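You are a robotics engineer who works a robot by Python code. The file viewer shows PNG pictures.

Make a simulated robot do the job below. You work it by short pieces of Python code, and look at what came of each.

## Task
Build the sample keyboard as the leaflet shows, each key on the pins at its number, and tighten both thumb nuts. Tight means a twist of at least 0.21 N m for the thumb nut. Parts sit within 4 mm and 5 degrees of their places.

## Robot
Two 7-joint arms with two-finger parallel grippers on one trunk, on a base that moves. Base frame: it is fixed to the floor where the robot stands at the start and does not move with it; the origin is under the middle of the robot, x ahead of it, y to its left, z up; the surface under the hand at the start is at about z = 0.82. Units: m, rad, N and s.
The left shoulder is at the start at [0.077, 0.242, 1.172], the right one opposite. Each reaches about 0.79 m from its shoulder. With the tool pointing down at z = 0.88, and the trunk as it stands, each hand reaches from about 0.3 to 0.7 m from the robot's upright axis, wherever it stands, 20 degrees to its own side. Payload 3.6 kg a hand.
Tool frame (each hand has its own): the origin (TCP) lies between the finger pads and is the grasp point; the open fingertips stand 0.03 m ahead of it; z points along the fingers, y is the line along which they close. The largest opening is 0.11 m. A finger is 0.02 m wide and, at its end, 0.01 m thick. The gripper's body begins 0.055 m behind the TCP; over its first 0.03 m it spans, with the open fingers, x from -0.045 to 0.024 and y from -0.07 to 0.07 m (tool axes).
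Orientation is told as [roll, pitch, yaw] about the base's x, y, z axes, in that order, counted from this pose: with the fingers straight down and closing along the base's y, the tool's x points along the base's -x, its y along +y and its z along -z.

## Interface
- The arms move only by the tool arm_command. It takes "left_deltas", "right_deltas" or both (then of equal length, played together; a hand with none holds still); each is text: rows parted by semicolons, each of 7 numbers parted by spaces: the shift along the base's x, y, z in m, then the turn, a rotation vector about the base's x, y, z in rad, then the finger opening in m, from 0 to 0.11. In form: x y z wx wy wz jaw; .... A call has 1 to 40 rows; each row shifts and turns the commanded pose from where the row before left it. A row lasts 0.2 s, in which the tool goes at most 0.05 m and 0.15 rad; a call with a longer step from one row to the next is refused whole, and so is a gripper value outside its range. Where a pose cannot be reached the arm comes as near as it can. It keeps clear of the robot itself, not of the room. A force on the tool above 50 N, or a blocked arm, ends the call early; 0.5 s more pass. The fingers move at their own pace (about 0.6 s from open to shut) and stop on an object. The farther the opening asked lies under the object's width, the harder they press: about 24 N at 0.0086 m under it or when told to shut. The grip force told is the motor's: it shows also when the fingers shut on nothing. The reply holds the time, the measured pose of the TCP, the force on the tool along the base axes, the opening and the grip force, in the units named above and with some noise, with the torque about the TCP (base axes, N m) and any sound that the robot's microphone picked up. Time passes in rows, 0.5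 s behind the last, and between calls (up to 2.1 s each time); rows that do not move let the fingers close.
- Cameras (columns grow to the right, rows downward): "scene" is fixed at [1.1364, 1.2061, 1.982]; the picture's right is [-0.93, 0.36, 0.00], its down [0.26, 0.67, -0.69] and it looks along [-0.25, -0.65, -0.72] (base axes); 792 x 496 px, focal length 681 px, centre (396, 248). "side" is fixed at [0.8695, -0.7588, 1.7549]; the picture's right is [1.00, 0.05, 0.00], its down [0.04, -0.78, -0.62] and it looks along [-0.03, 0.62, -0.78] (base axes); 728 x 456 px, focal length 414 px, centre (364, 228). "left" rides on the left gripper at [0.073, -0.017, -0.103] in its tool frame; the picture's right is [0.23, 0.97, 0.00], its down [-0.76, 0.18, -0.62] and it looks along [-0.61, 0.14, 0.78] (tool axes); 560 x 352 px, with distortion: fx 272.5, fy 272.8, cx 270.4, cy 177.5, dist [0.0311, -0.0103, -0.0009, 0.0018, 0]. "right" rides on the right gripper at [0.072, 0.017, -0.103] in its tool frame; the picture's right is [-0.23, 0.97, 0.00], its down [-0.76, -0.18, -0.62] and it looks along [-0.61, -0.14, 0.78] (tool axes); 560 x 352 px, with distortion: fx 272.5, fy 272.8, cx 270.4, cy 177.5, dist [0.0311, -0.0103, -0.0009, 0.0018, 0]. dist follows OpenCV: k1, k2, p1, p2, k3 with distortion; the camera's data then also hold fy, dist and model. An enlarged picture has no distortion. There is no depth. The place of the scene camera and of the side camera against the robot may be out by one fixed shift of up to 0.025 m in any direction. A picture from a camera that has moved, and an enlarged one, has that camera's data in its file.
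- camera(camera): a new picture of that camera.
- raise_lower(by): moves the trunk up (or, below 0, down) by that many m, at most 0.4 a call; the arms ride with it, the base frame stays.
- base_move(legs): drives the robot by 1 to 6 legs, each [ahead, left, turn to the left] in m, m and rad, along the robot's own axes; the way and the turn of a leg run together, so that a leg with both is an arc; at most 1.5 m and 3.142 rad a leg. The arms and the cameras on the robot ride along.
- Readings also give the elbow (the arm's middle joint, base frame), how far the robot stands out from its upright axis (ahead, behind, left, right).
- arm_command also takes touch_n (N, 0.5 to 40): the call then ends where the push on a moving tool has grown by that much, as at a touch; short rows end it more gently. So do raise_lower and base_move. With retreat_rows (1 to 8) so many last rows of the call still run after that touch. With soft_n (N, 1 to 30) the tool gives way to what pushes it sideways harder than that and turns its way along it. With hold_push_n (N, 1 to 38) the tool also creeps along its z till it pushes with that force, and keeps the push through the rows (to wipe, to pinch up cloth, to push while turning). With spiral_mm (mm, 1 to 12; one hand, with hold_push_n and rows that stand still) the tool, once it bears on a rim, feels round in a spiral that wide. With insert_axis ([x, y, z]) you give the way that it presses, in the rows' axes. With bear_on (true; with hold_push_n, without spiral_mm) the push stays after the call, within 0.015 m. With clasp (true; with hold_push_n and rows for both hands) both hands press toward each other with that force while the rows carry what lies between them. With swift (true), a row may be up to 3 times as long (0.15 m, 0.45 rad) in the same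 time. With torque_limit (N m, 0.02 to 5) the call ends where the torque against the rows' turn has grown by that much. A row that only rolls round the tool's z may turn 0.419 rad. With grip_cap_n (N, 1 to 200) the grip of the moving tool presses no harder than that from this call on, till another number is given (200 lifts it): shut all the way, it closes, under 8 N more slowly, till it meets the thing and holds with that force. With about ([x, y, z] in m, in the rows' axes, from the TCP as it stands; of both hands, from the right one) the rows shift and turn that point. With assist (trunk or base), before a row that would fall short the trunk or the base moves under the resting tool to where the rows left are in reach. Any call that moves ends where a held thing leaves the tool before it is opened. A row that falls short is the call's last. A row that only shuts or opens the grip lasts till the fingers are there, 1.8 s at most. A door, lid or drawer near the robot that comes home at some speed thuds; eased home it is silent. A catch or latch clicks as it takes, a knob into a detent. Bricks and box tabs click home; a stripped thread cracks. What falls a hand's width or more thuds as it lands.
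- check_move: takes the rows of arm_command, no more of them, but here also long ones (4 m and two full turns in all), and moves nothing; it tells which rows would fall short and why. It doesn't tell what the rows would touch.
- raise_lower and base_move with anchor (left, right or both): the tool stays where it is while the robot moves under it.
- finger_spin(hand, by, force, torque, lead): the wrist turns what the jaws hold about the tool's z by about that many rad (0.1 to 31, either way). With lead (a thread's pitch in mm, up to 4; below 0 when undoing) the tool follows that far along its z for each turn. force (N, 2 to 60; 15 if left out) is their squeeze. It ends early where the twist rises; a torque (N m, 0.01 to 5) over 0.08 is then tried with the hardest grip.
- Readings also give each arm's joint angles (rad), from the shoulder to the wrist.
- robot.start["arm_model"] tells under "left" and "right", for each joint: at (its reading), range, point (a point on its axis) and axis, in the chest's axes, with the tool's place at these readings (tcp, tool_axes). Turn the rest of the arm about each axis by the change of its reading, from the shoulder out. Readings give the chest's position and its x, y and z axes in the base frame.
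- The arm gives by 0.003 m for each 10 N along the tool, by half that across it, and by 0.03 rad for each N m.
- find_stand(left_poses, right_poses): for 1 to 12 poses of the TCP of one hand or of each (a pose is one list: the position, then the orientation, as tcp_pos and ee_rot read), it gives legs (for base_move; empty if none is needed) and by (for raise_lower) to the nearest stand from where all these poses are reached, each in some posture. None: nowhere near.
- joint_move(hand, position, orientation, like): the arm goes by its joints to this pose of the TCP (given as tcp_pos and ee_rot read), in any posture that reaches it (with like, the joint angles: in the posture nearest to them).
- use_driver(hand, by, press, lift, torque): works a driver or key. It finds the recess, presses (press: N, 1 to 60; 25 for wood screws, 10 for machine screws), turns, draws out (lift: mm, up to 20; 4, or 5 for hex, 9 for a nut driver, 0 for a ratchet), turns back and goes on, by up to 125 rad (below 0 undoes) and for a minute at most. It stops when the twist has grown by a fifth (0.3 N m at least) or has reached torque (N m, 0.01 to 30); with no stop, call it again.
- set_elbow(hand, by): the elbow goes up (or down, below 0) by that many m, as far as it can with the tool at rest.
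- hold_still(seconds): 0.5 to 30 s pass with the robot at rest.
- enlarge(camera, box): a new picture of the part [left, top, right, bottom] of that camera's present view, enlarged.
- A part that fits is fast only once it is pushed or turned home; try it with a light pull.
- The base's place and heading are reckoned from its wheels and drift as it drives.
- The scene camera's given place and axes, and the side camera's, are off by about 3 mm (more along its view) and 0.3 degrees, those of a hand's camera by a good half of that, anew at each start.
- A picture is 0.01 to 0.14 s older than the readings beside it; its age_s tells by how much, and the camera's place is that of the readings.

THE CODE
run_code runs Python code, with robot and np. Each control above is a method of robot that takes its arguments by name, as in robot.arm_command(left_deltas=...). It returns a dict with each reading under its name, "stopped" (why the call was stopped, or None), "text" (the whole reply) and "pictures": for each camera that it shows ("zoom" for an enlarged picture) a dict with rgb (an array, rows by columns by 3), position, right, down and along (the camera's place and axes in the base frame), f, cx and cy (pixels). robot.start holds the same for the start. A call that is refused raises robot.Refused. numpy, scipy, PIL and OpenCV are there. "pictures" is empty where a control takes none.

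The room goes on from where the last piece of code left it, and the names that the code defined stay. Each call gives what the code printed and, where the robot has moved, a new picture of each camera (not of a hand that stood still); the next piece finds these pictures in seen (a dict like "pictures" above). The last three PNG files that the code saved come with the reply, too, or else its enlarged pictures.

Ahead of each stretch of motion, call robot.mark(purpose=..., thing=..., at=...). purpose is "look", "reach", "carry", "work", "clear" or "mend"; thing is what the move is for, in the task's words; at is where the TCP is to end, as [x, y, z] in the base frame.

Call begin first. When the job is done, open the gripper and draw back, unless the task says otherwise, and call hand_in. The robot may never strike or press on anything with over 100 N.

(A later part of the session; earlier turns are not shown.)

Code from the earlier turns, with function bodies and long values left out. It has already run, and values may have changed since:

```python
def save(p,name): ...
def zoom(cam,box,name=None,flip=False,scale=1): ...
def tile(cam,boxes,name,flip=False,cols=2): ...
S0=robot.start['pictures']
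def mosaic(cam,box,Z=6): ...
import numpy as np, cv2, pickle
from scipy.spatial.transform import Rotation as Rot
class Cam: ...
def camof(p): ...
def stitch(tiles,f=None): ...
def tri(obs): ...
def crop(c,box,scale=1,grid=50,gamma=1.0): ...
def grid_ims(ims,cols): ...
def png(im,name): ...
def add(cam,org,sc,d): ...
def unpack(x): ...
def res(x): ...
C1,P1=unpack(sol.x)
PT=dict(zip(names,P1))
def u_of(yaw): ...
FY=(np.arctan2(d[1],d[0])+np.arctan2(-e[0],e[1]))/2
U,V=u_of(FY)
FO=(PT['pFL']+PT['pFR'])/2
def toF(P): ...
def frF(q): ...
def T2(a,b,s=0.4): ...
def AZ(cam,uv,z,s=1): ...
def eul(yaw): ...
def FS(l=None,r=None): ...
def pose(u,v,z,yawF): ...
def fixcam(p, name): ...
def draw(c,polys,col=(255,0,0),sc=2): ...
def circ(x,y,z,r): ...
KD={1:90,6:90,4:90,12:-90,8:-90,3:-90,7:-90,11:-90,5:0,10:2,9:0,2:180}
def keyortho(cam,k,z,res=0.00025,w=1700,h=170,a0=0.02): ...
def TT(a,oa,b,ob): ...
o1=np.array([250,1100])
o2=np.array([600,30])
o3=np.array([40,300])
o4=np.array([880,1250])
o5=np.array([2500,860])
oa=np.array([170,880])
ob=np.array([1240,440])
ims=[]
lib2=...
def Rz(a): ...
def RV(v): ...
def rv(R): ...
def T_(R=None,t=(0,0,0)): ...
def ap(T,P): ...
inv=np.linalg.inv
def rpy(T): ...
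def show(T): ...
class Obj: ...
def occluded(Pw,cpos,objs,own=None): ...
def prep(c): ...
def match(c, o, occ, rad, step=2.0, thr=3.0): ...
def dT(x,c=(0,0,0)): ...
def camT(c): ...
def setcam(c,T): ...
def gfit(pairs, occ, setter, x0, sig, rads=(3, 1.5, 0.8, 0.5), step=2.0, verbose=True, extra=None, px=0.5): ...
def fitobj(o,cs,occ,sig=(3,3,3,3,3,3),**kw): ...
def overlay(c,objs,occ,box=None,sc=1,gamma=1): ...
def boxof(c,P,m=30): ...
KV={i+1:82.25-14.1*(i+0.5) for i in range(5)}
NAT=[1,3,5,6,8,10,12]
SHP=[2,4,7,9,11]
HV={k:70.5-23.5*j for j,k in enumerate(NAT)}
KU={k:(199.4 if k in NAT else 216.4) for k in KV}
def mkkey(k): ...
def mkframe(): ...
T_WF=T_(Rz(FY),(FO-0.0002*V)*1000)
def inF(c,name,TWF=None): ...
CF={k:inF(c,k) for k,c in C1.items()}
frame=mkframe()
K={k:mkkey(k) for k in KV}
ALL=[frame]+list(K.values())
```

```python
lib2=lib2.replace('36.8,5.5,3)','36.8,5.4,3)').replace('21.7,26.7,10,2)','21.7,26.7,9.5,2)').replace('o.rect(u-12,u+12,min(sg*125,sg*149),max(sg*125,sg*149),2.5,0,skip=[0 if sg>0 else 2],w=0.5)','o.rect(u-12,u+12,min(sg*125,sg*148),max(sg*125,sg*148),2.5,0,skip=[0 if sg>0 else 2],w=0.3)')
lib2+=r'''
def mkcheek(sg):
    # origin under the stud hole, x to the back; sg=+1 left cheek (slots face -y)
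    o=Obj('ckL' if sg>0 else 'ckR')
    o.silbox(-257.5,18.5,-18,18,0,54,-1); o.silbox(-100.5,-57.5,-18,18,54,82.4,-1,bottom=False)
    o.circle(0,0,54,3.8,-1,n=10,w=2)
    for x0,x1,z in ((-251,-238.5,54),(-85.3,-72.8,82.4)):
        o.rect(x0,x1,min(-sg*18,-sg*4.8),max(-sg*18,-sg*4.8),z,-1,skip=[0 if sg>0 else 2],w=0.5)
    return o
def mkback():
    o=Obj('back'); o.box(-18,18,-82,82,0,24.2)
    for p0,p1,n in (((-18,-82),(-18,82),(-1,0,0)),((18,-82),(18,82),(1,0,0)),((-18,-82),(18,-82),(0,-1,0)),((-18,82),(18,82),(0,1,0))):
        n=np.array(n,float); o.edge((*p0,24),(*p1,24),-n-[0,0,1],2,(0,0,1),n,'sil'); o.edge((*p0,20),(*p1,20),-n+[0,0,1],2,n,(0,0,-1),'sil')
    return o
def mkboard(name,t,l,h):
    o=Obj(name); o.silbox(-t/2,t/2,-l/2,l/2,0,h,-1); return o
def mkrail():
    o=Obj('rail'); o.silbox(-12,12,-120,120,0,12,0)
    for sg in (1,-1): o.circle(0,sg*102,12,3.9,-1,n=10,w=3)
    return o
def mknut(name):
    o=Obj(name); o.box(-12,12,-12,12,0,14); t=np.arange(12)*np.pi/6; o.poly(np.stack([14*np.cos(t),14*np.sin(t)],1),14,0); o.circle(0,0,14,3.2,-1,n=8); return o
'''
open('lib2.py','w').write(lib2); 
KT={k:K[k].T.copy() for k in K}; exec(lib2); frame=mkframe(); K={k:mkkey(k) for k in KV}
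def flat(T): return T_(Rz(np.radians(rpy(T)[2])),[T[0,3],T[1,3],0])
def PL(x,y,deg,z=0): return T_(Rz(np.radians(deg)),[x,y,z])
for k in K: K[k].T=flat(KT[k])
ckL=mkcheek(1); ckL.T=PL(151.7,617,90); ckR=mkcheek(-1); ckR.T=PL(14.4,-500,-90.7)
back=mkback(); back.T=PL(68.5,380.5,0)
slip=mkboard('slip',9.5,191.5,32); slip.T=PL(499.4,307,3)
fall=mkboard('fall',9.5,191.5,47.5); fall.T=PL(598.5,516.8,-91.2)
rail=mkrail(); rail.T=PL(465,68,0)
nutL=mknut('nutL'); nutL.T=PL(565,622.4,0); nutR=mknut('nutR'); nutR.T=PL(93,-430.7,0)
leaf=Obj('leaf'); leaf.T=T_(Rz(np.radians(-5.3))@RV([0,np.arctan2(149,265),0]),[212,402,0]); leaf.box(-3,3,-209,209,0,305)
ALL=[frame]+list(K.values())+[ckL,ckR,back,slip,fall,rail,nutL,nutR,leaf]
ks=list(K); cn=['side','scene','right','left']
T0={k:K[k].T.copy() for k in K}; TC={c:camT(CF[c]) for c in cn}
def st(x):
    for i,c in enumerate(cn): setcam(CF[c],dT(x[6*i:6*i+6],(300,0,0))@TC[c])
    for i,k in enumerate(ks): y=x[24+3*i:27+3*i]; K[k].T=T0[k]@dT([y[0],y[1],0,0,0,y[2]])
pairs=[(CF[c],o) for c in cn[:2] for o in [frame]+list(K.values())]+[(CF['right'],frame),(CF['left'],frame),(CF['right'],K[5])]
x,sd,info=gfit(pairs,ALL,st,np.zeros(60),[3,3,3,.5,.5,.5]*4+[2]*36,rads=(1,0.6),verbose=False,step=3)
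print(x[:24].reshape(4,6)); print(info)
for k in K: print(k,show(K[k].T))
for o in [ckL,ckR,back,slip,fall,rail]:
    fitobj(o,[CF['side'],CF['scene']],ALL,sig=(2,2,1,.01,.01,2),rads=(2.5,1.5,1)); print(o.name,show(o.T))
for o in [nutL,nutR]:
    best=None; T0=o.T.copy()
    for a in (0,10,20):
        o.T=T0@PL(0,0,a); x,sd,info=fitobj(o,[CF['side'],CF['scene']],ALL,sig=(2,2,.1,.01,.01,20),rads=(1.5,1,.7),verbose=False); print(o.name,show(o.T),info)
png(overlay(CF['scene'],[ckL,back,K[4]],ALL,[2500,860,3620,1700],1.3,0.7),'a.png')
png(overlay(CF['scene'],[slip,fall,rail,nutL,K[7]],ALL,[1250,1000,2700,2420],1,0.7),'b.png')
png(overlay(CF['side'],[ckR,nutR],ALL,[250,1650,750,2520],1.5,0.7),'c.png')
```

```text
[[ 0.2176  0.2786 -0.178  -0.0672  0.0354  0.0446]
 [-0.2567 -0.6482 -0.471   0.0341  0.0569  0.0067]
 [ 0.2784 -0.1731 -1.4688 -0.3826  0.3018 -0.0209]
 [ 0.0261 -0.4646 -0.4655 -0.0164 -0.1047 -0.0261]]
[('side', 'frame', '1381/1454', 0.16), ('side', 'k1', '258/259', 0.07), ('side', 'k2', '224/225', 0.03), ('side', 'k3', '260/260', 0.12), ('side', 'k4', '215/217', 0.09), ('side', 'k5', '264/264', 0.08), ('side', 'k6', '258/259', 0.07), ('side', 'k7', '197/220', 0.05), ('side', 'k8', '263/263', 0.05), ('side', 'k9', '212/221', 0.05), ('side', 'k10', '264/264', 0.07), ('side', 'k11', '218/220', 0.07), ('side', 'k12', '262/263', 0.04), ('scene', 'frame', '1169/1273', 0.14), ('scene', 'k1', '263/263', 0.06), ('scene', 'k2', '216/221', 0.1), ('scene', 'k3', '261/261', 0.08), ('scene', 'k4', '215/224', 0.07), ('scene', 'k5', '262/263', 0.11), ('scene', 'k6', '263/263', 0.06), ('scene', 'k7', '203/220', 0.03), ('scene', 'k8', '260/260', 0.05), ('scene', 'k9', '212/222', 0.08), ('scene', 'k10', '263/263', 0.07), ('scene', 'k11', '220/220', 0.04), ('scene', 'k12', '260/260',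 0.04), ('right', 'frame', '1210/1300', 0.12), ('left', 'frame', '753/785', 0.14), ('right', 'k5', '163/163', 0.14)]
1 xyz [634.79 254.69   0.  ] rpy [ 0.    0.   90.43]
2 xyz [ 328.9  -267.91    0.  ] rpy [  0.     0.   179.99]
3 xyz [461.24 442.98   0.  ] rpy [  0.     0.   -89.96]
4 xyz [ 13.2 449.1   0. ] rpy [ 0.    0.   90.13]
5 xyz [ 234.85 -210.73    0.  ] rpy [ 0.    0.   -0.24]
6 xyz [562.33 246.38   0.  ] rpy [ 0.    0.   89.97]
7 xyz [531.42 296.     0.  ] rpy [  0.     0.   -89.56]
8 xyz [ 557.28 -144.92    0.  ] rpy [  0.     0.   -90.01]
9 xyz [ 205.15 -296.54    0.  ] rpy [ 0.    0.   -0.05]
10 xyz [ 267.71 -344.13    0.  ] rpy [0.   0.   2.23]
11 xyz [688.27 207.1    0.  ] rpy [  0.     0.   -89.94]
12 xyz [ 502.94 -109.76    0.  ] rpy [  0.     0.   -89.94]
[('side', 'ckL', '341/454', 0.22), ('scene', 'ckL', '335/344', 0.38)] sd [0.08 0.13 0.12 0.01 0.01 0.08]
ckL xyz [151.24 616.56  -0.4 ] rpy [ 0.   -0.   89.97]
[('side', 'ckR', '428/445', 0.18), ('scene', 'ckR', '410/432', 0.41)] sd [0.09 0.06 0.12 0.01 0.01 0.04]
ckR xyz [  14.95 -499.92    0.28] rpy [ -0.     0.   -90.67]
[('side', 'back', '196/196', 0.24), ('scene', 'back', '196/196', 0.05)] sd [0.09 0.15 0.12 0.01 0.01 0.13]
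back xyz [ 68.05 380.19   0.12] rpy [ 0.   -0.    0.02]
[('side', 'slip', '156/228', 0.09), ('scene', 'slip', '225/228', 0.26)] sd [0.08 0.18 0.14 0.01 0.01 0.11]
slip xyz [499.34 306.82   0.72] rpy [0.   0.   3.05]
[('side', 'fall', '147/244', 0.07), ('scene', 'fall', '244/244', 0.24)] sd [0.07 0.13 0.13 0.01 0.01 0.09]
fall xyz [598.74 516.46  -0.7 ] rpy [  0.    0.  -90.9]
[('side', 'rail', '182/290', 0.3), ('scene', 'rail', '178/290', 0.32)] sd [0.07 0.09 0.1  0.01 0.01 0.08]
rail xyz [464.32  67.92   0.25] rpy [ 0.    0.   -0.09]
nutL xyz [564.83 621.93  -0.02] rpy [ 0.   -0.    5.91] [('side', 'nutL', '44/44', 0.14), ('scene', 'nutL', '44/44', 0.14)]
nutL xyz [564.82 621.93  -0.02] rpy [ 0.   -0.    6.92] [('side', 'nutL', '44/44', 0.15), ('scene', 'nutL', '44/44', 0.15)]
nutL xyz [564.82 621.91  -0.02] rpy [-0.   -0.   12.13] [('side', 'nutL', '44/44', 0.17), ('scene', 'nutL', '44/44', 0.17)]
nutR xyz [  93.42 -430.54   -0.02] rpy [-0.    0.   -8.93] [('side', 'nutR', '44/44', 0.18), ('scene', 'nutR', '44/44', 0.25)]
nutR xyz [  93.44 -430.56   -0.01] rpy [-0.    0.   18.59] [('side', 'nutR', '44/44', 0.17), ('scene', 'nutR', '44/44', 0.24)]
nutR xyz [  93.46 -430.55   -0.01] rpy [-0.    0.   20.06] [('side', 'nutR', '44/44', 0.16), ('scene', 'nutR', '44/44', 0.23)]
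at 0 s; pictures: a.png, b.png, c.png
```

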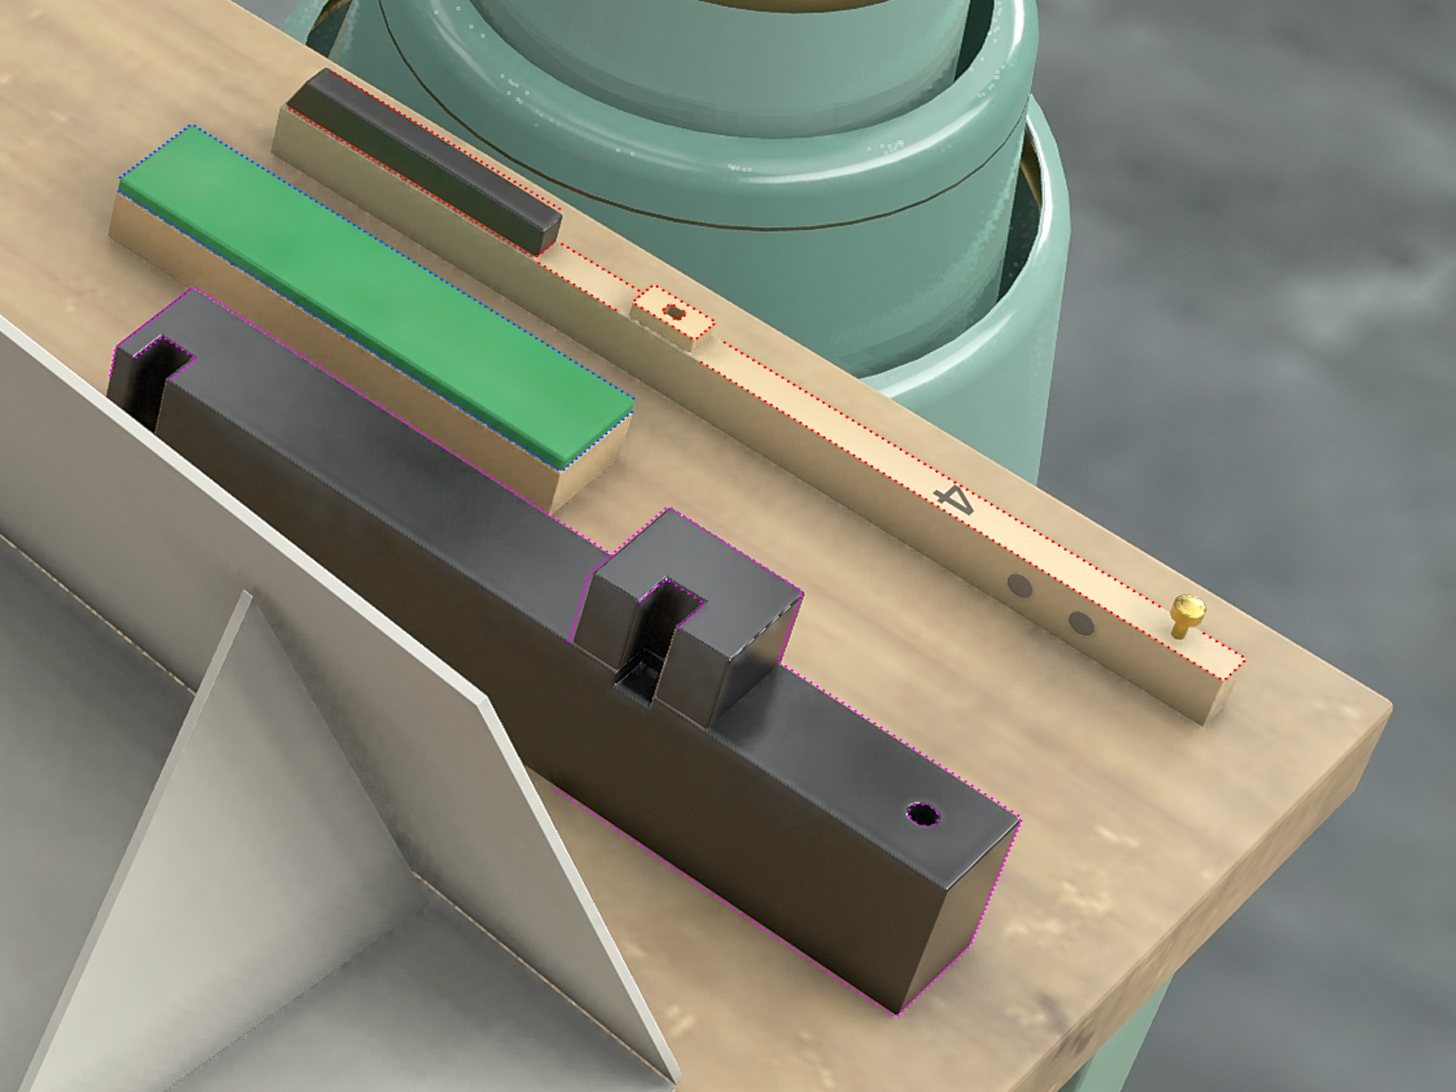

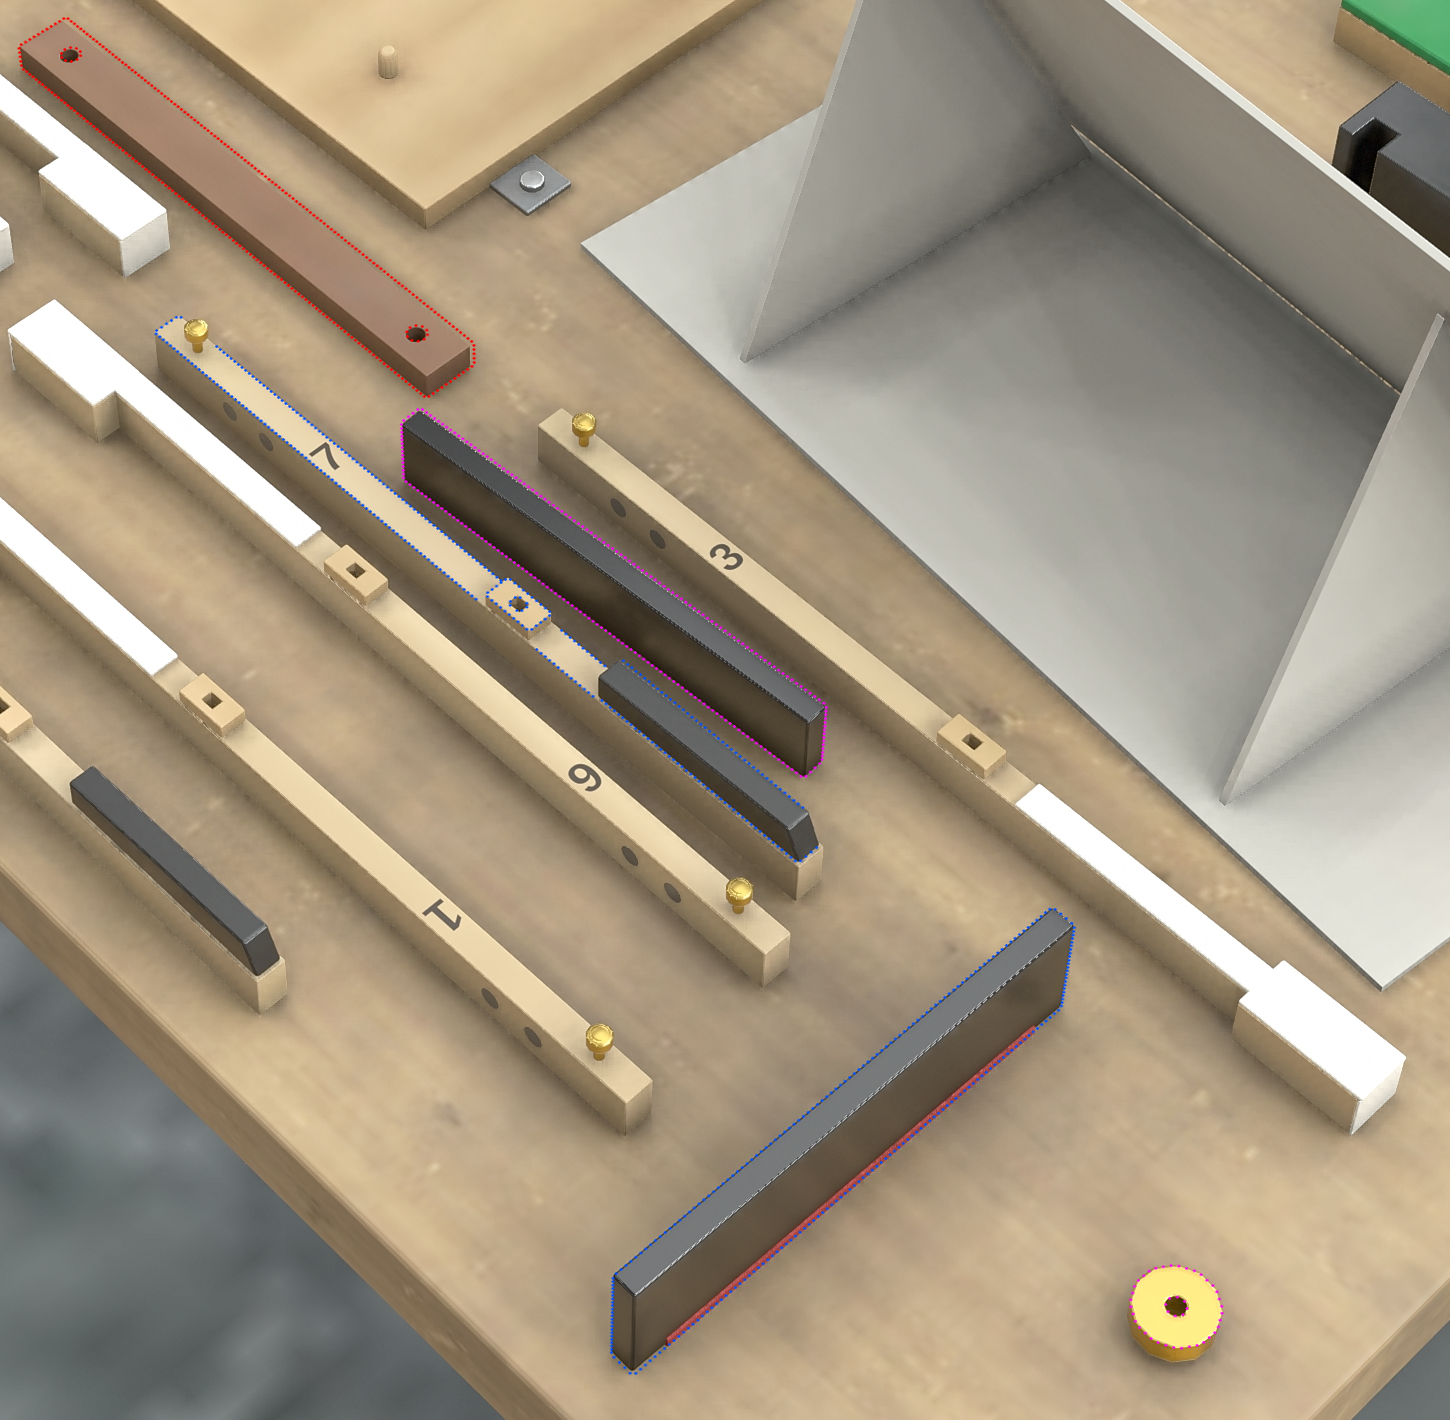

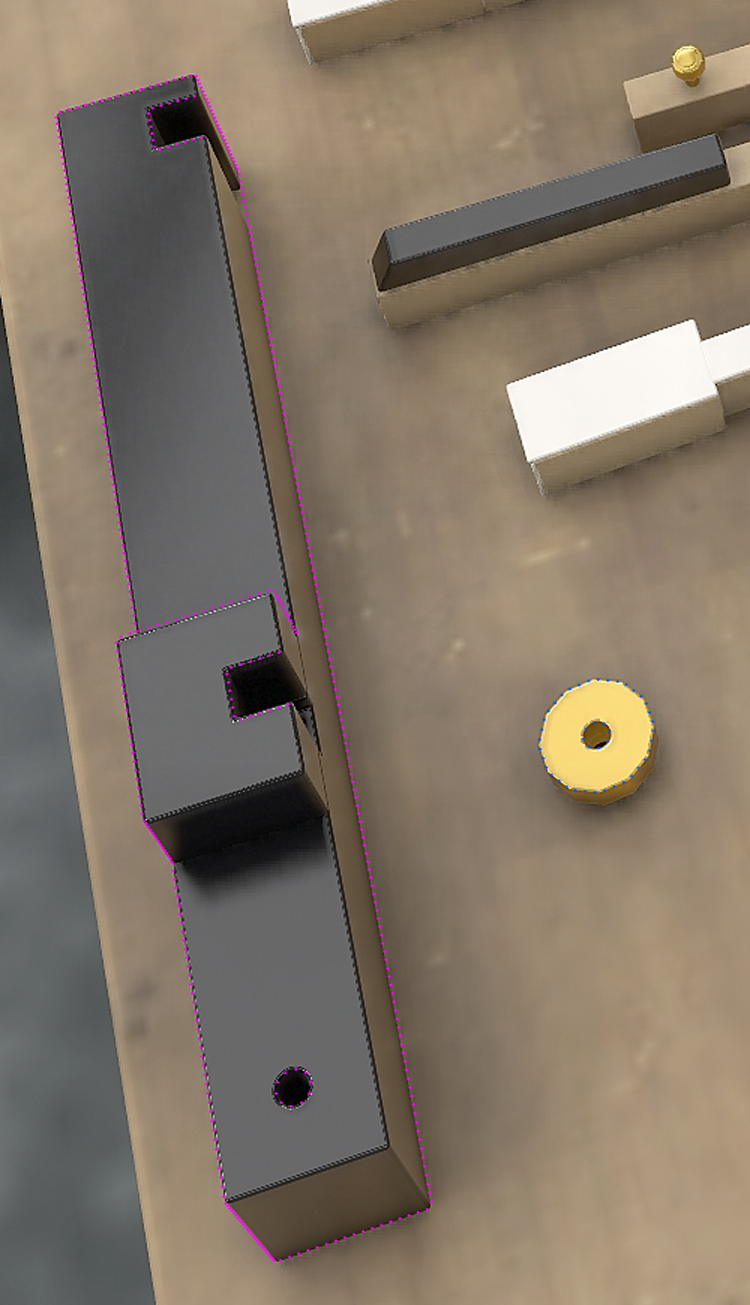

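```python
for o in [ckL,ckR,back,slip,fall,rail]:
    T0=flat(o.T)
    def st(x): o.T=T0@dT([x[0],x[1],0,0,0,x[2]])@np.diag([1+x[3]/100,1+x[4]/100,1+x[5]/100,1])
    x,sd,info=gfit([(CF[c],o) for c in ('side','scene')],ALL,st,np.zeros(6),[2,2,2,8,8,8],rads=(2,1.2,0.7),verbose=False)
    o.T=T0@dT([x[0],x[1],0,0,0,x[2]]); print(o.name,show(o.T),x[3:],info)
for a,b in [((259,705),(1007,305)),((480,640),(866,386))]:
    P,e=tri([(CF['side'],np.array(a)+o1),(CF['scene'],np.array(b)+o2)]); print(ap(inv(K[9].T),P),e)
for a,b in [((264,725),(1021,313)),((484,660),(881,396))]:
    P,e=tri([(CF['side'],np.array(a)+o1),(CF['scene'],np.array(b)+o2)]); print(ap(inv(K[9].T),P),e)
print({k:v for k,v in robot.start.items() if k not in('pictures','text','arm_model')})
r=robot.check_move(left_deltas='-0.2 0.1 -0.3 0 0 0.39 0.06')
print(r.keys()); print(r['text'])
Cr2=stitch(mosaic('right',[0,60,560,300],3)); Cl2=stitch(mosaic('left',[0,60,560,300],3))
png(np.vstack([crop(Cr2,[0,0,1700,620]),crop(Cl2,[0,0,1700,620])]),'a.png')
```

```text
ckL xyz [151.04 616.52   0.  ] rpy [ 0.    0.   89.99] [ 0.1182 -1.4057 -1.2942] [('side', 'ckL', '327/455', 0.29), ('scene', 'ckL', '306/344', 0.12)]
ckR xyz [  14.77 -499.92    0.  ] rpy [  0.     0.   -90.71] [-0.1374 -0.9124 -0.9232] [('side', 'ckR', '412/445', 0.09), ('scene', 'ckR', '396/433', 0.34)]
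back xyz [ 68.07 380.25   0.  ] rpy [0.   0.   0.02] [-0.8723 -0.2975  0.6882] [('side', 'back', '196/196', 0.1), ('scene', 'back', '196/196', 0.06)]
slip xyz [499.24 306.64   0.  ] rpy [0.   0.   3.12] [-9.4634 -0.0347 -1.5422] [('side', 'slip', '151/228', 0.07), ('scene', 'slip', '225/228', 0.05)]
fall xyz [599.09 516.49   0.  ] rpy [  0.     0.   -91.01] [12.4008 -1.1068 -3.7933] [('side', 'fall', '152/244', 0.31), ('scene', 'fall', '230/244', 0.04)]
rail xyz [465.12  67.94   0.  ] rpy [ 0.    0.   -0.02] [-10.735   -0.039    0.6091] [('side', 'rail', '288/290', 0.07), ('scene', 'rail', '235/290', 0.05)]
[-129.7829    0.1435   38.012 ] [2.0665783577354078, 2.0665783577352888]
[-42.1988   0.928   35.3469] [1.8618028988024522, 1.861802898802385]
[-134.0195   -1.1814   28.8073] [2.296192555927283, 2.296192555927362]
[-46.2259  -0.2455  25.4584] [2.41413303975992, 2.4141330397600282]
{'stopped': None, 'time_s': 0.0, 'left_tcp_pos': [0.4444, 0.2963, 1.1928], 'left_ee_rot': [0.001, 0.001, 0.001], 'left_wrist_force': [0.5, -0.4, -0.9], 'left_torque': [0.0, -0.01, -0.01], 'left_finger_gap': 0.1101, 'left_finger_force': 0.0, 'left_joint angles': [2.546, 0.932, -1.962, 1.763, 2.861, -2.203, 1.564], 'left_elbow': [0.2274, 0.4763, 1.3147], 'right_tcp_pos': [0.4083, -0.0405, 1.1712], 'right_ee_rot': [-0.002, -0.001, -0.002], 'right_wrist_force': [0.1, 0.2, -0.5], 'right_torque': [0.02, 0.02, 0.0], 'right_finger_gap': 0.11, 'right_finger_force': 0.1, 'right_joint angles': [2.304, 0.34, -1.635, 1.735, -1.663, 1.969, -2.398], 'right_elbow': [0.3329, -0.3167, 1.3382], 'trunk travel left (down, up)': [-0.288, 0.475], 'robot x, y, heading': [0.0003, 0.0008, 0.003], 'stands out': [0.496, 0.27, 0.55, 0.375], 'chest position': [0.058, 0.0002, 1.1741], 'chest axes': [[0.9873, 0.0, -0.159],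 [0.0, 1.0, -0.0001], [0.159, 0.0001, 0.9873]]}
dict_keys(['stopped', 'text', 'every row is in reach', 'pictures'])
every row is in reach
at 0 s; pictures: scene, side, a.png
```

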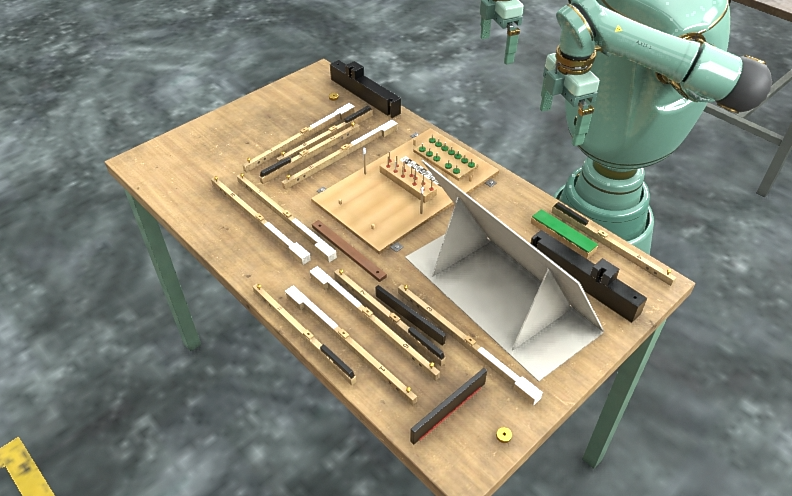

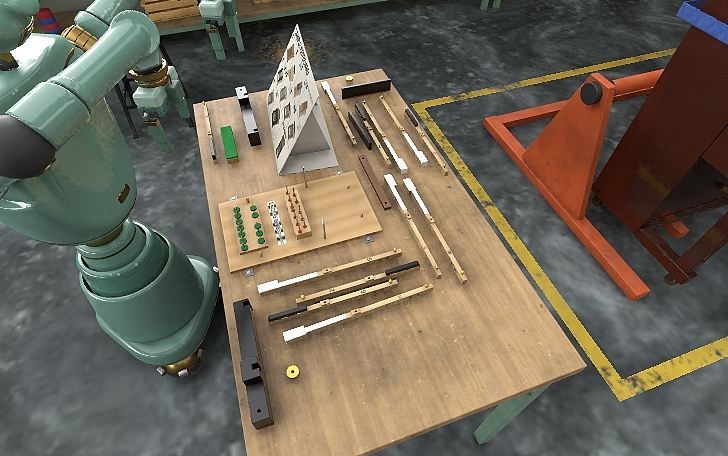

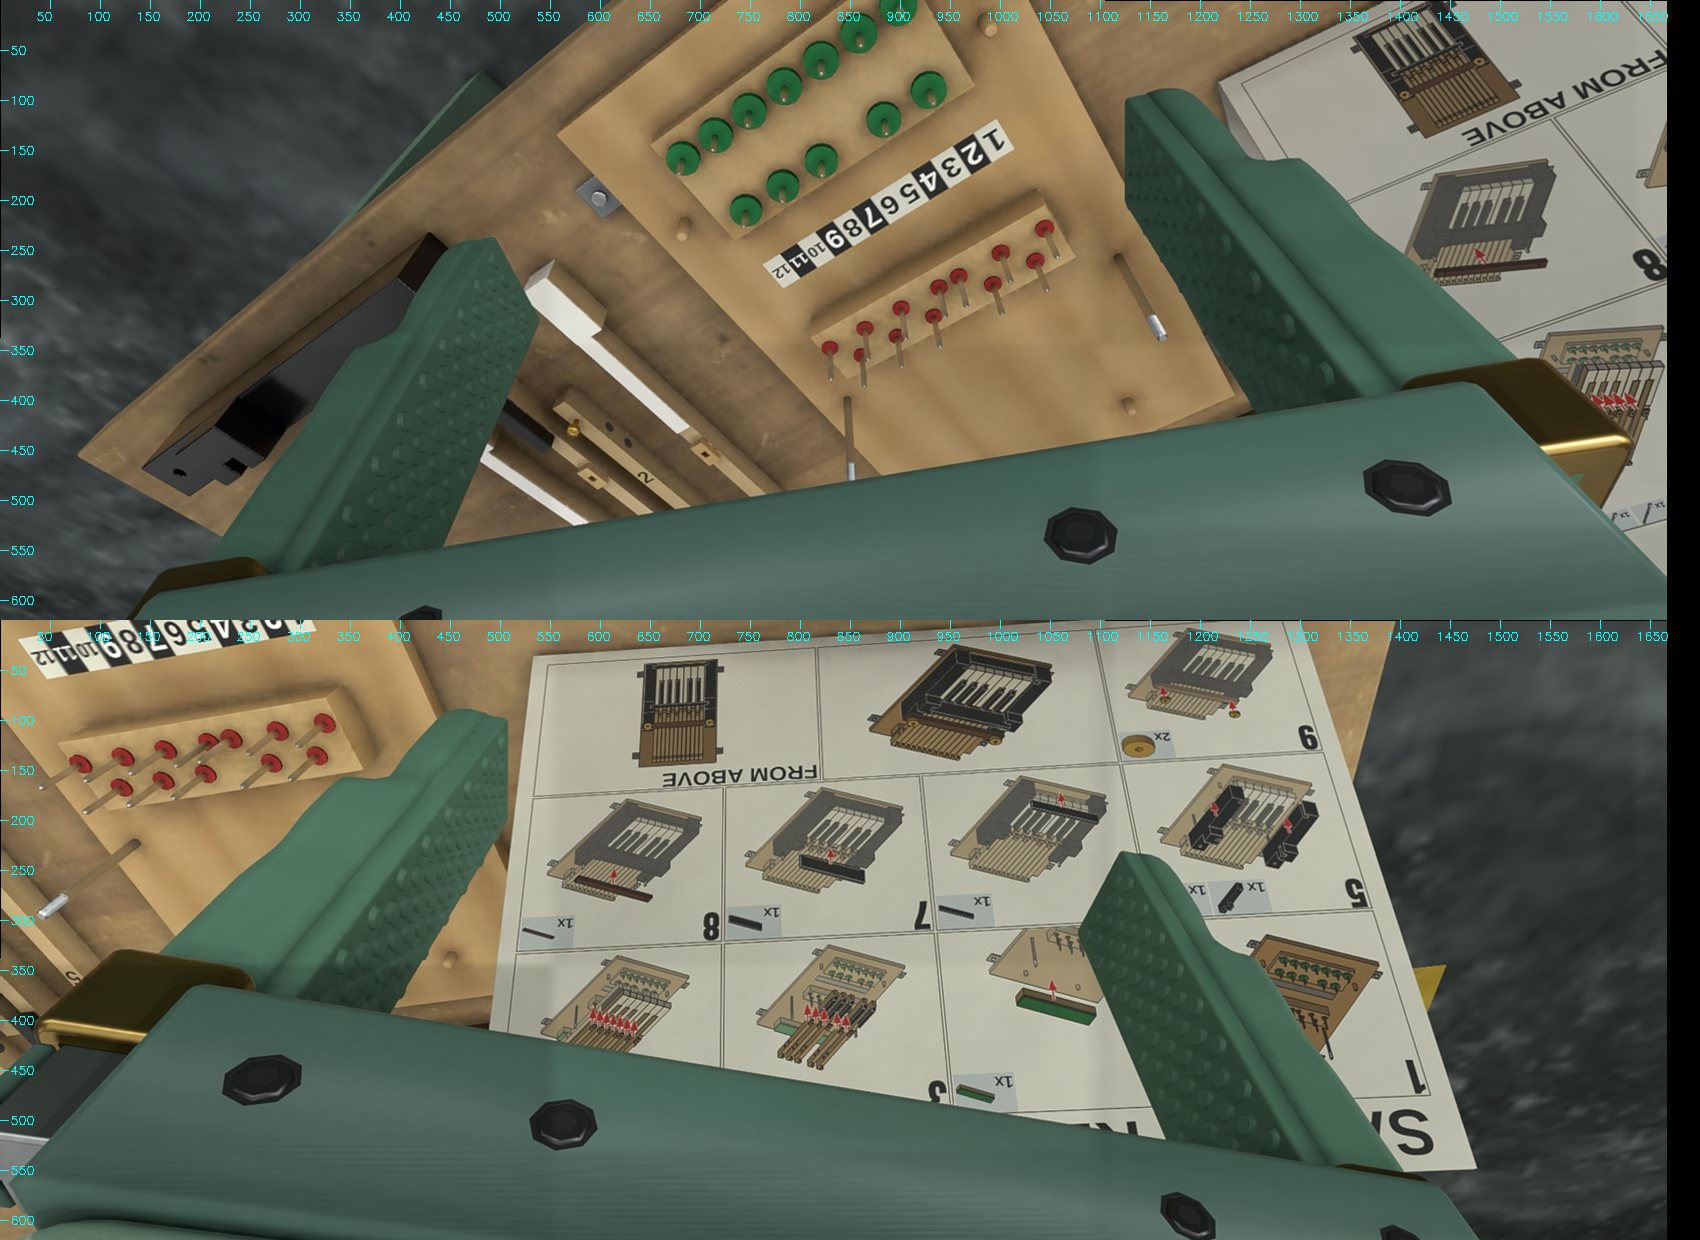

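```python
R0=np.diag([-1.,1,-1])
def toolT(r,h): return T_(Rot.from_euler('xyz',r[h+'_ee_rot']).as_matrix()@R0,np.array(r[h+'_tcp_pos'])*1000)
def picT(p): 
    c=camof({**p,'dist':None}); return T_(c.R.T,c.pos*1000)
for h,c,pts in (('right',Cr2,[(1125,97,55),(1125,203,55),(494,238,-55),(538,320,-55)]),('left',Cl2,[(507,99,-55),(507,202,-55),(1119,232,55),(1079,315,55)])):
    X=inv(toolT(robot.start,h))@picT(S0[h]); print(h,show(X)); print(X[:3,:3].T)
    X[:3,3]=[72,17,-103] if h=='right' else [73,-17,-103]
    cc=Cam(c.img,X[:3,3],X[:3,:3].T,c.f,c.cx,c.cy)
    for u,v,y in pts:
        d=cc.ray(np.array([u,v],float)); print(cc.pos+d*(y-cc.pos[1])/d[1])
O=ap(leaf.T,[-3,0,152]); im=CF['side'].ortho(O,-leaf.T[:3,1],-leaf.T[:3,2],1500,1100,0.29); png(im,'a.png')
```

```text
right xyz [  69.33   17.85 -105.41] rpy [-38.52   0.12 103.  ]
[[-0.225   0.9744 -0.002 ]
 [-0.762  -0.1773 -0.6228]
 [-0.6072 -0.1386  0.7824]]
[11.7122 55.     25.573 ]
[-7.5389 55.     25.148 ]
[ 10.9312 -55.      24.9342]
[ -7.611  -55.      24.7781]
left xyz [  72.92  -17.62 -104.54] rpy [-38.65  -0.06  76.83]
[[ 0.2279  0.9737  0.0011]
 [-0.7603  0.1786 -0.6245]
 [-0.6083  0.1415  0.781 ]]
[  9.1565 -55.      32.3478]
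[-10.9572 -55.      32.5703]
[11.1444 55.     27.9298]
[-6.9033 55.     26.3731]
at 0 s; pictures: a.png
```

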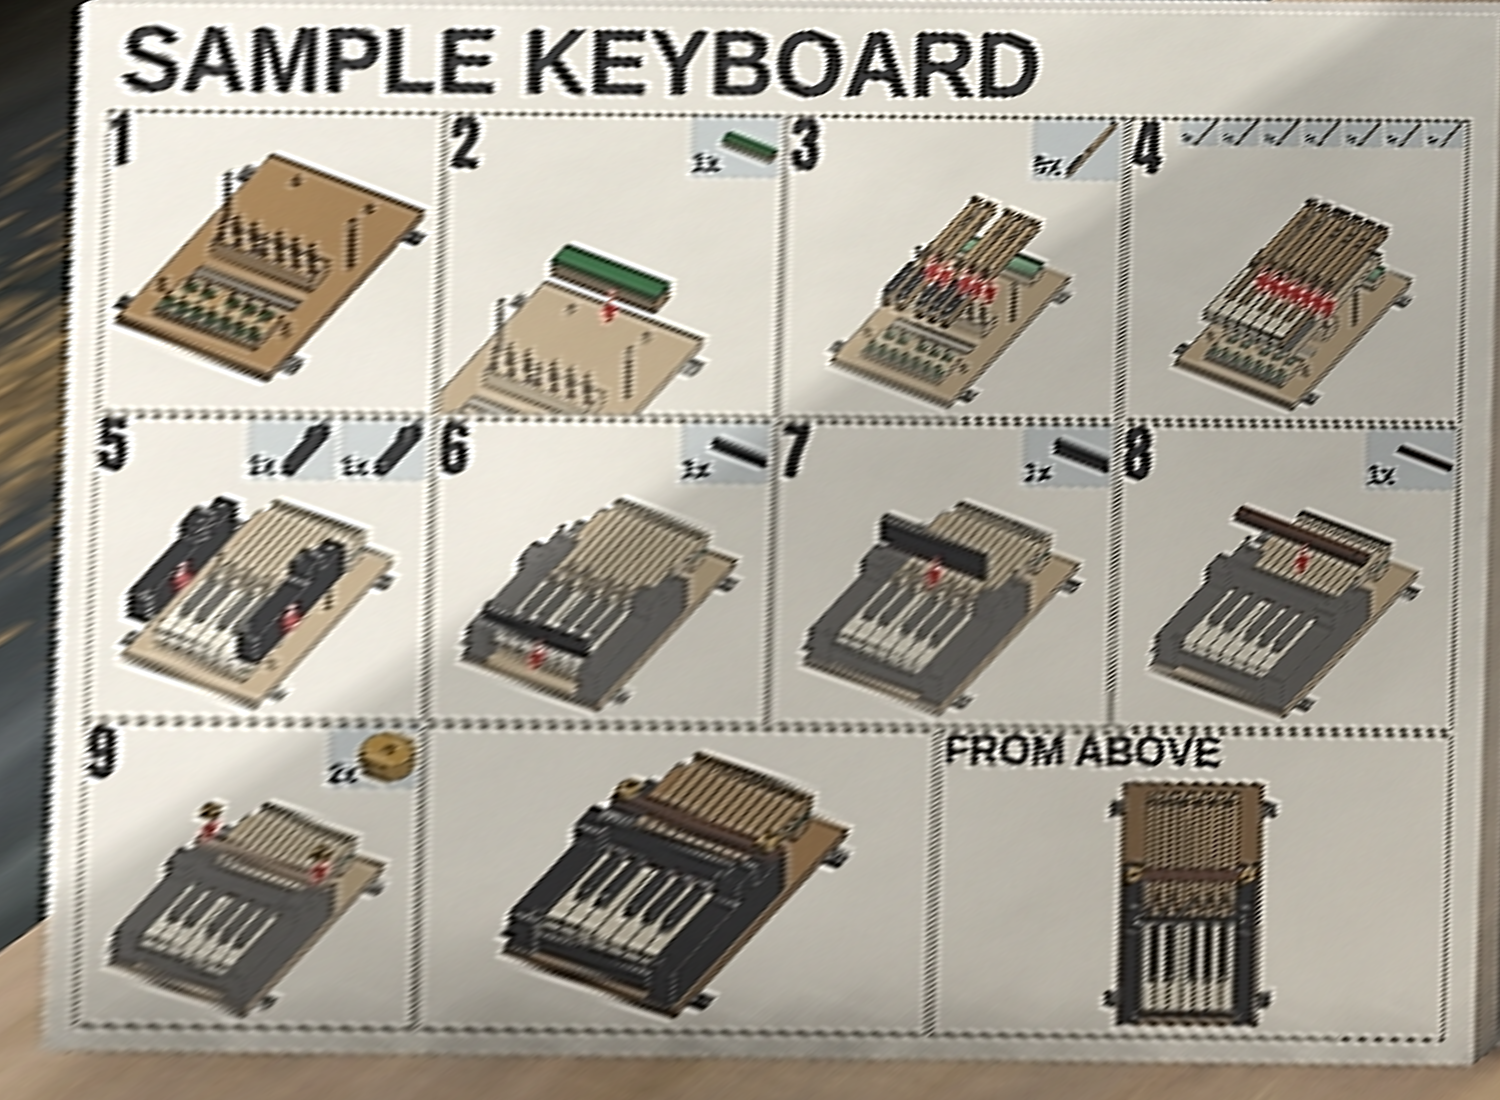

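```python
lib2=lib2.replace("o.edge((-131,sg*5,33),(-45,sg*5,33),","o.edge((-131,sg*5,33.2),(-45,sg*5,31),").replace("o.silbox(-12,12,-120,120,0,12,0)","o.silbox(-10.8,10.8,-120,120,0,12,0)").replace("o.silbox(-257.5,18.5,-18,18,0,54,-1); o.silbox(-100.5,-57.5,-18,18,54,82.4,-1,bottom=False)","o.silbox(-257.5,18.5,-17.7,17.7,0,53.6,-1); o.silbox(-100.5,-57.5,-17.7,17.7,53.6,81.7,-1,bottom=False)")
open('lib2.py','w').write(lib2); exec(lib2)
def remake(o,n): o.edges=n.edges; o.boxes=n.boxes; o.cyl=n.cyl
for k in K: remake(K[k],mkkey(k))
remake(rail,mkrail()); remake(ckL,mkcheek(1)); remake(ckR,mkcheek(-1)); remake(slip,mkboard('slip',8.8,191.4,31.6)); remake(fall,mkboard('fall',8.8,191.4,47))
lib3=r'''
AM=robot.start['arm_model']
def fk(h,q,full=False):
    m=AM[h]; T=np.eye(4); pts=[]; axs=[]
    for i in range(7):
        p=np.array(m['point'][i])*1000; a=np.array(m['axis'][i]); a=a/np.linalg.norm(a)
        pts.append(ap(T,p)); axs.append(T[:3,:3]@a)
        R=RV(a*(q[i]-m['at'][i])); T=T@T_(R,p-R@p)
    U_,_,Vt=np.linalg.svd(np.array(m['tool_axes']).T)
    T=T@T_(U_@Vt,np.array(m['tcp'])*1000)
    return (T,np.array(pts),np.array(axs)) if full else T
def ik(h,Tc,q,it=60,pull=None):
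    q=np.array(q,float); lo,hi=np.array(AM[h]['range']).T
    for _ in range(it):
        T,p,a=fk(h,q,True); e=np.r_[(Tc[:3,3]-T[:3,3])/300,rv(Tc[:3,:3]@T[:3,:3].T)]
        J=np.vstack([np.cross(a,T[:3,3]-p).T/300,a.T]); n=np.linalg.norm(e)
        mid=(lo+hi)/2; s=(q-mid)/((hi-lo)/2); w=1/(1+0.05/np.maximum(1-s**2,0.003))
        Jw=J*w; dq=w*(Jw.T@np.linalg.solve(Jw@Jw.T+1e-5*np.eye(6),e*min(1,0.2/max(n,1e-9))))
        g=-0.02*s**9; N=np.eye(7)-np.linalg.pinv(J)@J
        q=np.clip(q+dq+N@g,lo,hi)
        if n<1e-4 and np.linalg.norm(N@g)<2e-3: break
    T=fk(h,q); return q,np.linalg.norm(Tc[:3,3]-T[:3,3]),np.degrees(np.linalg.norm(rv(Tc[:3,:3]@T[:3,:3].T)))
def baseT(r): x,y,a=r['robot x, y, heading']; return T_(Rz(a),[x*1000,y*1000,0])
def chestT(r):
    U_,_,Vt=np.linalg.svd(np.array(r['chest axes']).T); return T_(U_@Vt,np.array(r['chest position'])*1000)
def TP(u,v,z,yaw=0,pitch=0): return T_(Rz(np.radians(yaw))@RV([0,np.radians(pitch),0])@R0,[u,v,z])
def standF(): return inv(G['OF'])@baseT(G['r'])
def nowF(h): return inv(G['OF'])@G['tool'][h]
def cmdF(h): return inv(G['OF'])@G['cmd'][h]
def rowstr(Ts,jaws):
    out=[]
    for A,B,j in zip(Ts[:-1],Ts[1:],jaws):
        out.append(' '.join('%.6f'%v for v in np.r_[(B[:3,3]-A[:3,3])/1000,rv(B[:3,:3]@A[:3,:3].T),j/1000]))
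    return '; '.join(out)
def check(h,poses,stand=None,up=0):
    # poses in F; stand = (u,v,deg) hypothetical
    M=G['OF'] if stand is None else baseT(G['r'])@T_(None,[0,0,-up])@inv(PL(*stand,z=standF()[2,3]))
    Ts=[G['cmd'][h]]+[M@p for p in poses]
    r=robot.check_move(**{h+'_deltas':rowstr(Ts,[50]*len(poses))}); return r['text']
def myik(h,poses,stand=None,q=None,up=0,pr=True):
    M=G['OF'] if stand is None else baseT(G['r'])@T_(None,[0,0,-up])@inv(PL(*stand,z=standF()[2,3]))
    M=inv(chestT(G['r']))@M; q=np.array(G['r'][h+'_joint angles']) if q is None else q; out=[]
    for p in poses:
        q,e,a=ik(h,M@p,q,150); T,pts,ax=fk(h,q,True); P=ap(inv(M),pts); out.append((q,P))
        if pr: print('  ',np.round(p[:3,3]),'q',np.round(q,2),'err %.0f %.0f'%(e,a),'elbow',np.round(P[3]),'leaf %.0f'%leafdist(P,p))
    return out
def boxdist(o,P):
    q=ap(inv(o.T),P); return np.min([np.linalg.norm(np.maximum(np.maximum(lo-q,q-hi),0),axis=-1) for lo,hi in o.boxes],0)
def leafdist(P,T):
    t=np.linspace(0,1,15)[:,None]; d=[]
    for a,b,r in ((P[1],P[3],60),(P[3],P[4],55),(P[4],P[5],48),(P[5],ap(T,[0,0,-110]),52),(ap(T,[0,-45,-85]),ap(T,[0,45,-85]),42),(ap(T,[70,0,-105]),ap(T,[40,0,-105]),28),(ap(T,[0,0,-50]),ap(T,[0,0,20]),28)):
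        d.append(boxdist(leaf,a+t*(b-a)).min()-r)
    return min(d)
'''
open('lib3.py','w').write(lib3); exec(lib3)
XN={}
for h,sg in (('left',-1),('right',1)):
    rt=np.array([-0.2278*sg,0.9737,0]); al=np.array([-0.6077,-0.1422*sg,0.7813]); al-=rt*(al@rt)/(rt@rt); rt/=np.linalg.norm(rt); al/=np.linalg.norm(al)
    XN[h]=T_(np.array([rt,np.cross(al,rt),al]).T,[73,-17,-103] if h=='left' else [72,17,-103])
G={'OF':T_WF.copy(),'r':robot.start}
G['tool']={h:picT(S0[h])@inv(XN[h]) for h in XN}; G['cmd']={h:T_(R0,G['tool'][h][:3,3]) for h in XN}; G['jaw']={'left':110,'right':110}
for h in XN: print(h,show(G['tool'][h]),show(nowF(h)))
print(show(standF()))
ps=[TP(68,380,150,90),TP(68,380,36,90)]
print(check('left',ps)); myik('left',ps)
ps=[TP(68,380,150,0),TP(68,380,36,-45),TP(68,380,36,-90)]
print(check('left',ps)); myik('left',ps)
st=(-235,-40,-15)
ps=[TP(150,100,200,-45),TP(380,0,100,-90),TP(380,0,48,-90),TP(150,100,200,0),TP(13,500,150,90),TP(13,500,42,90),TP(100,200,200,45),TP(270,33,120,0),TP(270,33,80,0)]
print(check('left',ps,st)); myik('left',ps,st);
```

```text
left xyz [ 444.56  295.58 1194.38] rpy [ 180.     -0.01 -179.94] xyz [142.77 357.77 372.88] rpy [180.    -0.01 157.76]
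right xyz [ 410.9   -39.2  1173.48] rpy [ 179.98   -0.01 -179.95] xyz [-15.44  60.82 351.98] rpy [179.98  -0.01 157.74]
xyz [-380.13  253.67 -821.5 ] rpy [  0.     0.   -22.13]
left hand would fall short: row 1, 2 (row 1: joint 3, 7 at its end (1 is at the shoulder); short by 0.039 m and 0.332 rad; another posture of the arm reaches the last pose; with assist the robot looks for a place from which the rows are in reach)
   [ 68. 380. 150.] q [ 2.67  0.91 -2.57  2.34  2.06 -1.18  3.  ] err 58 26 elbow [  1. 614. 500.] leaf 154
   [ 68. 380.  36.] q [ 2.16  0.95 -2.57  2.22  1.64 -1.06  3.  ] err 8 27 elbow [ 48. 604. 409.] leaf 98
every row is in reach
   [ 68. 380. 150.] q [ 1.26  1.21 -1.08  2.32  2.22 -2.13  2.19] err 0 0 elbow [  7. 660. 301.] leaf 156
   [ 68. 380.  36.] q [ 0.84  1.13 -1.    2.22  1.75 -1.91  1.21] err 0 0 elbow [-13. 658. 239.] leaf 111
   [ 68. 380.  36.] q [ 0.81  1.12 -0.97  2.22  1.76 -1.93  0.42] err 0 0 elbow [-15. 657. 235.] leaf 98
left hand would fall short: row 5, 6, 7, 8 (row 5: joint 4 at its end (1 is at the shoulder); short by 0.389 m and 1.431 rad; another posture of the arm reaches the last pose; with assist the robot looks for a place from which the rows are in reach)
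   [150. 100. 200.] q [ 1.59  1.09 -1.25  2.44  2.45 -2.18  1.59] err 0 0 elbow [133. 384. 336.] leaf 112
   [380.   0. 100.] q [ 1.27  0.45 -0.96  1.31  1.88 -2.29  0.19] err 0 0 elbow [191. 212. 234.] leaf 4
   [380.   0.  48.] q [ 1.16  0.41 -0.91  1.25  1.7  -2.17  0.06] err 0 0 elbow [178. 205. 205.] leaf 0
   [150. 100. 200.] q [ 1.65  1.1  -1.32  2.44  2.43 -2.13  2.34] err 0 0 elbow [132. 385. 344.] leaf 123
   [ 13. 500. 150.] q [ 1.7   2.51 -1.6   2.12  2.15 -1.84  2.03] err 0 0 elbow [-269.  435.  355.] leaf 212
   [ 13. 500.  42.] q [ 1.73  2.43 -1.98  2.04  1.79 -1.44  1.89] err 0 0 elbow [-251.  446.  337.] leaf 159
   [100. 200. 200.] q [ 0.58  1.77 -0.28  2.51  2.34 -1.79  2.61] err 42 8 elbow [-14. 468. 410.] leaf 138
   [270.  33. 120.] q [ 1.26  0.74 -1.1   1.91  2.11 -2.27  2.14] err 0 0 elbow [171. 299. 250.] leaf 48
   [270.  33.  80.] q [ 1.14  0.72 -1.07  1.88  1.97 -2.22  2.06] err 0 0 elbow [160. 297. 222.] leaf 37
at 0 s; pictures: scene, side
```

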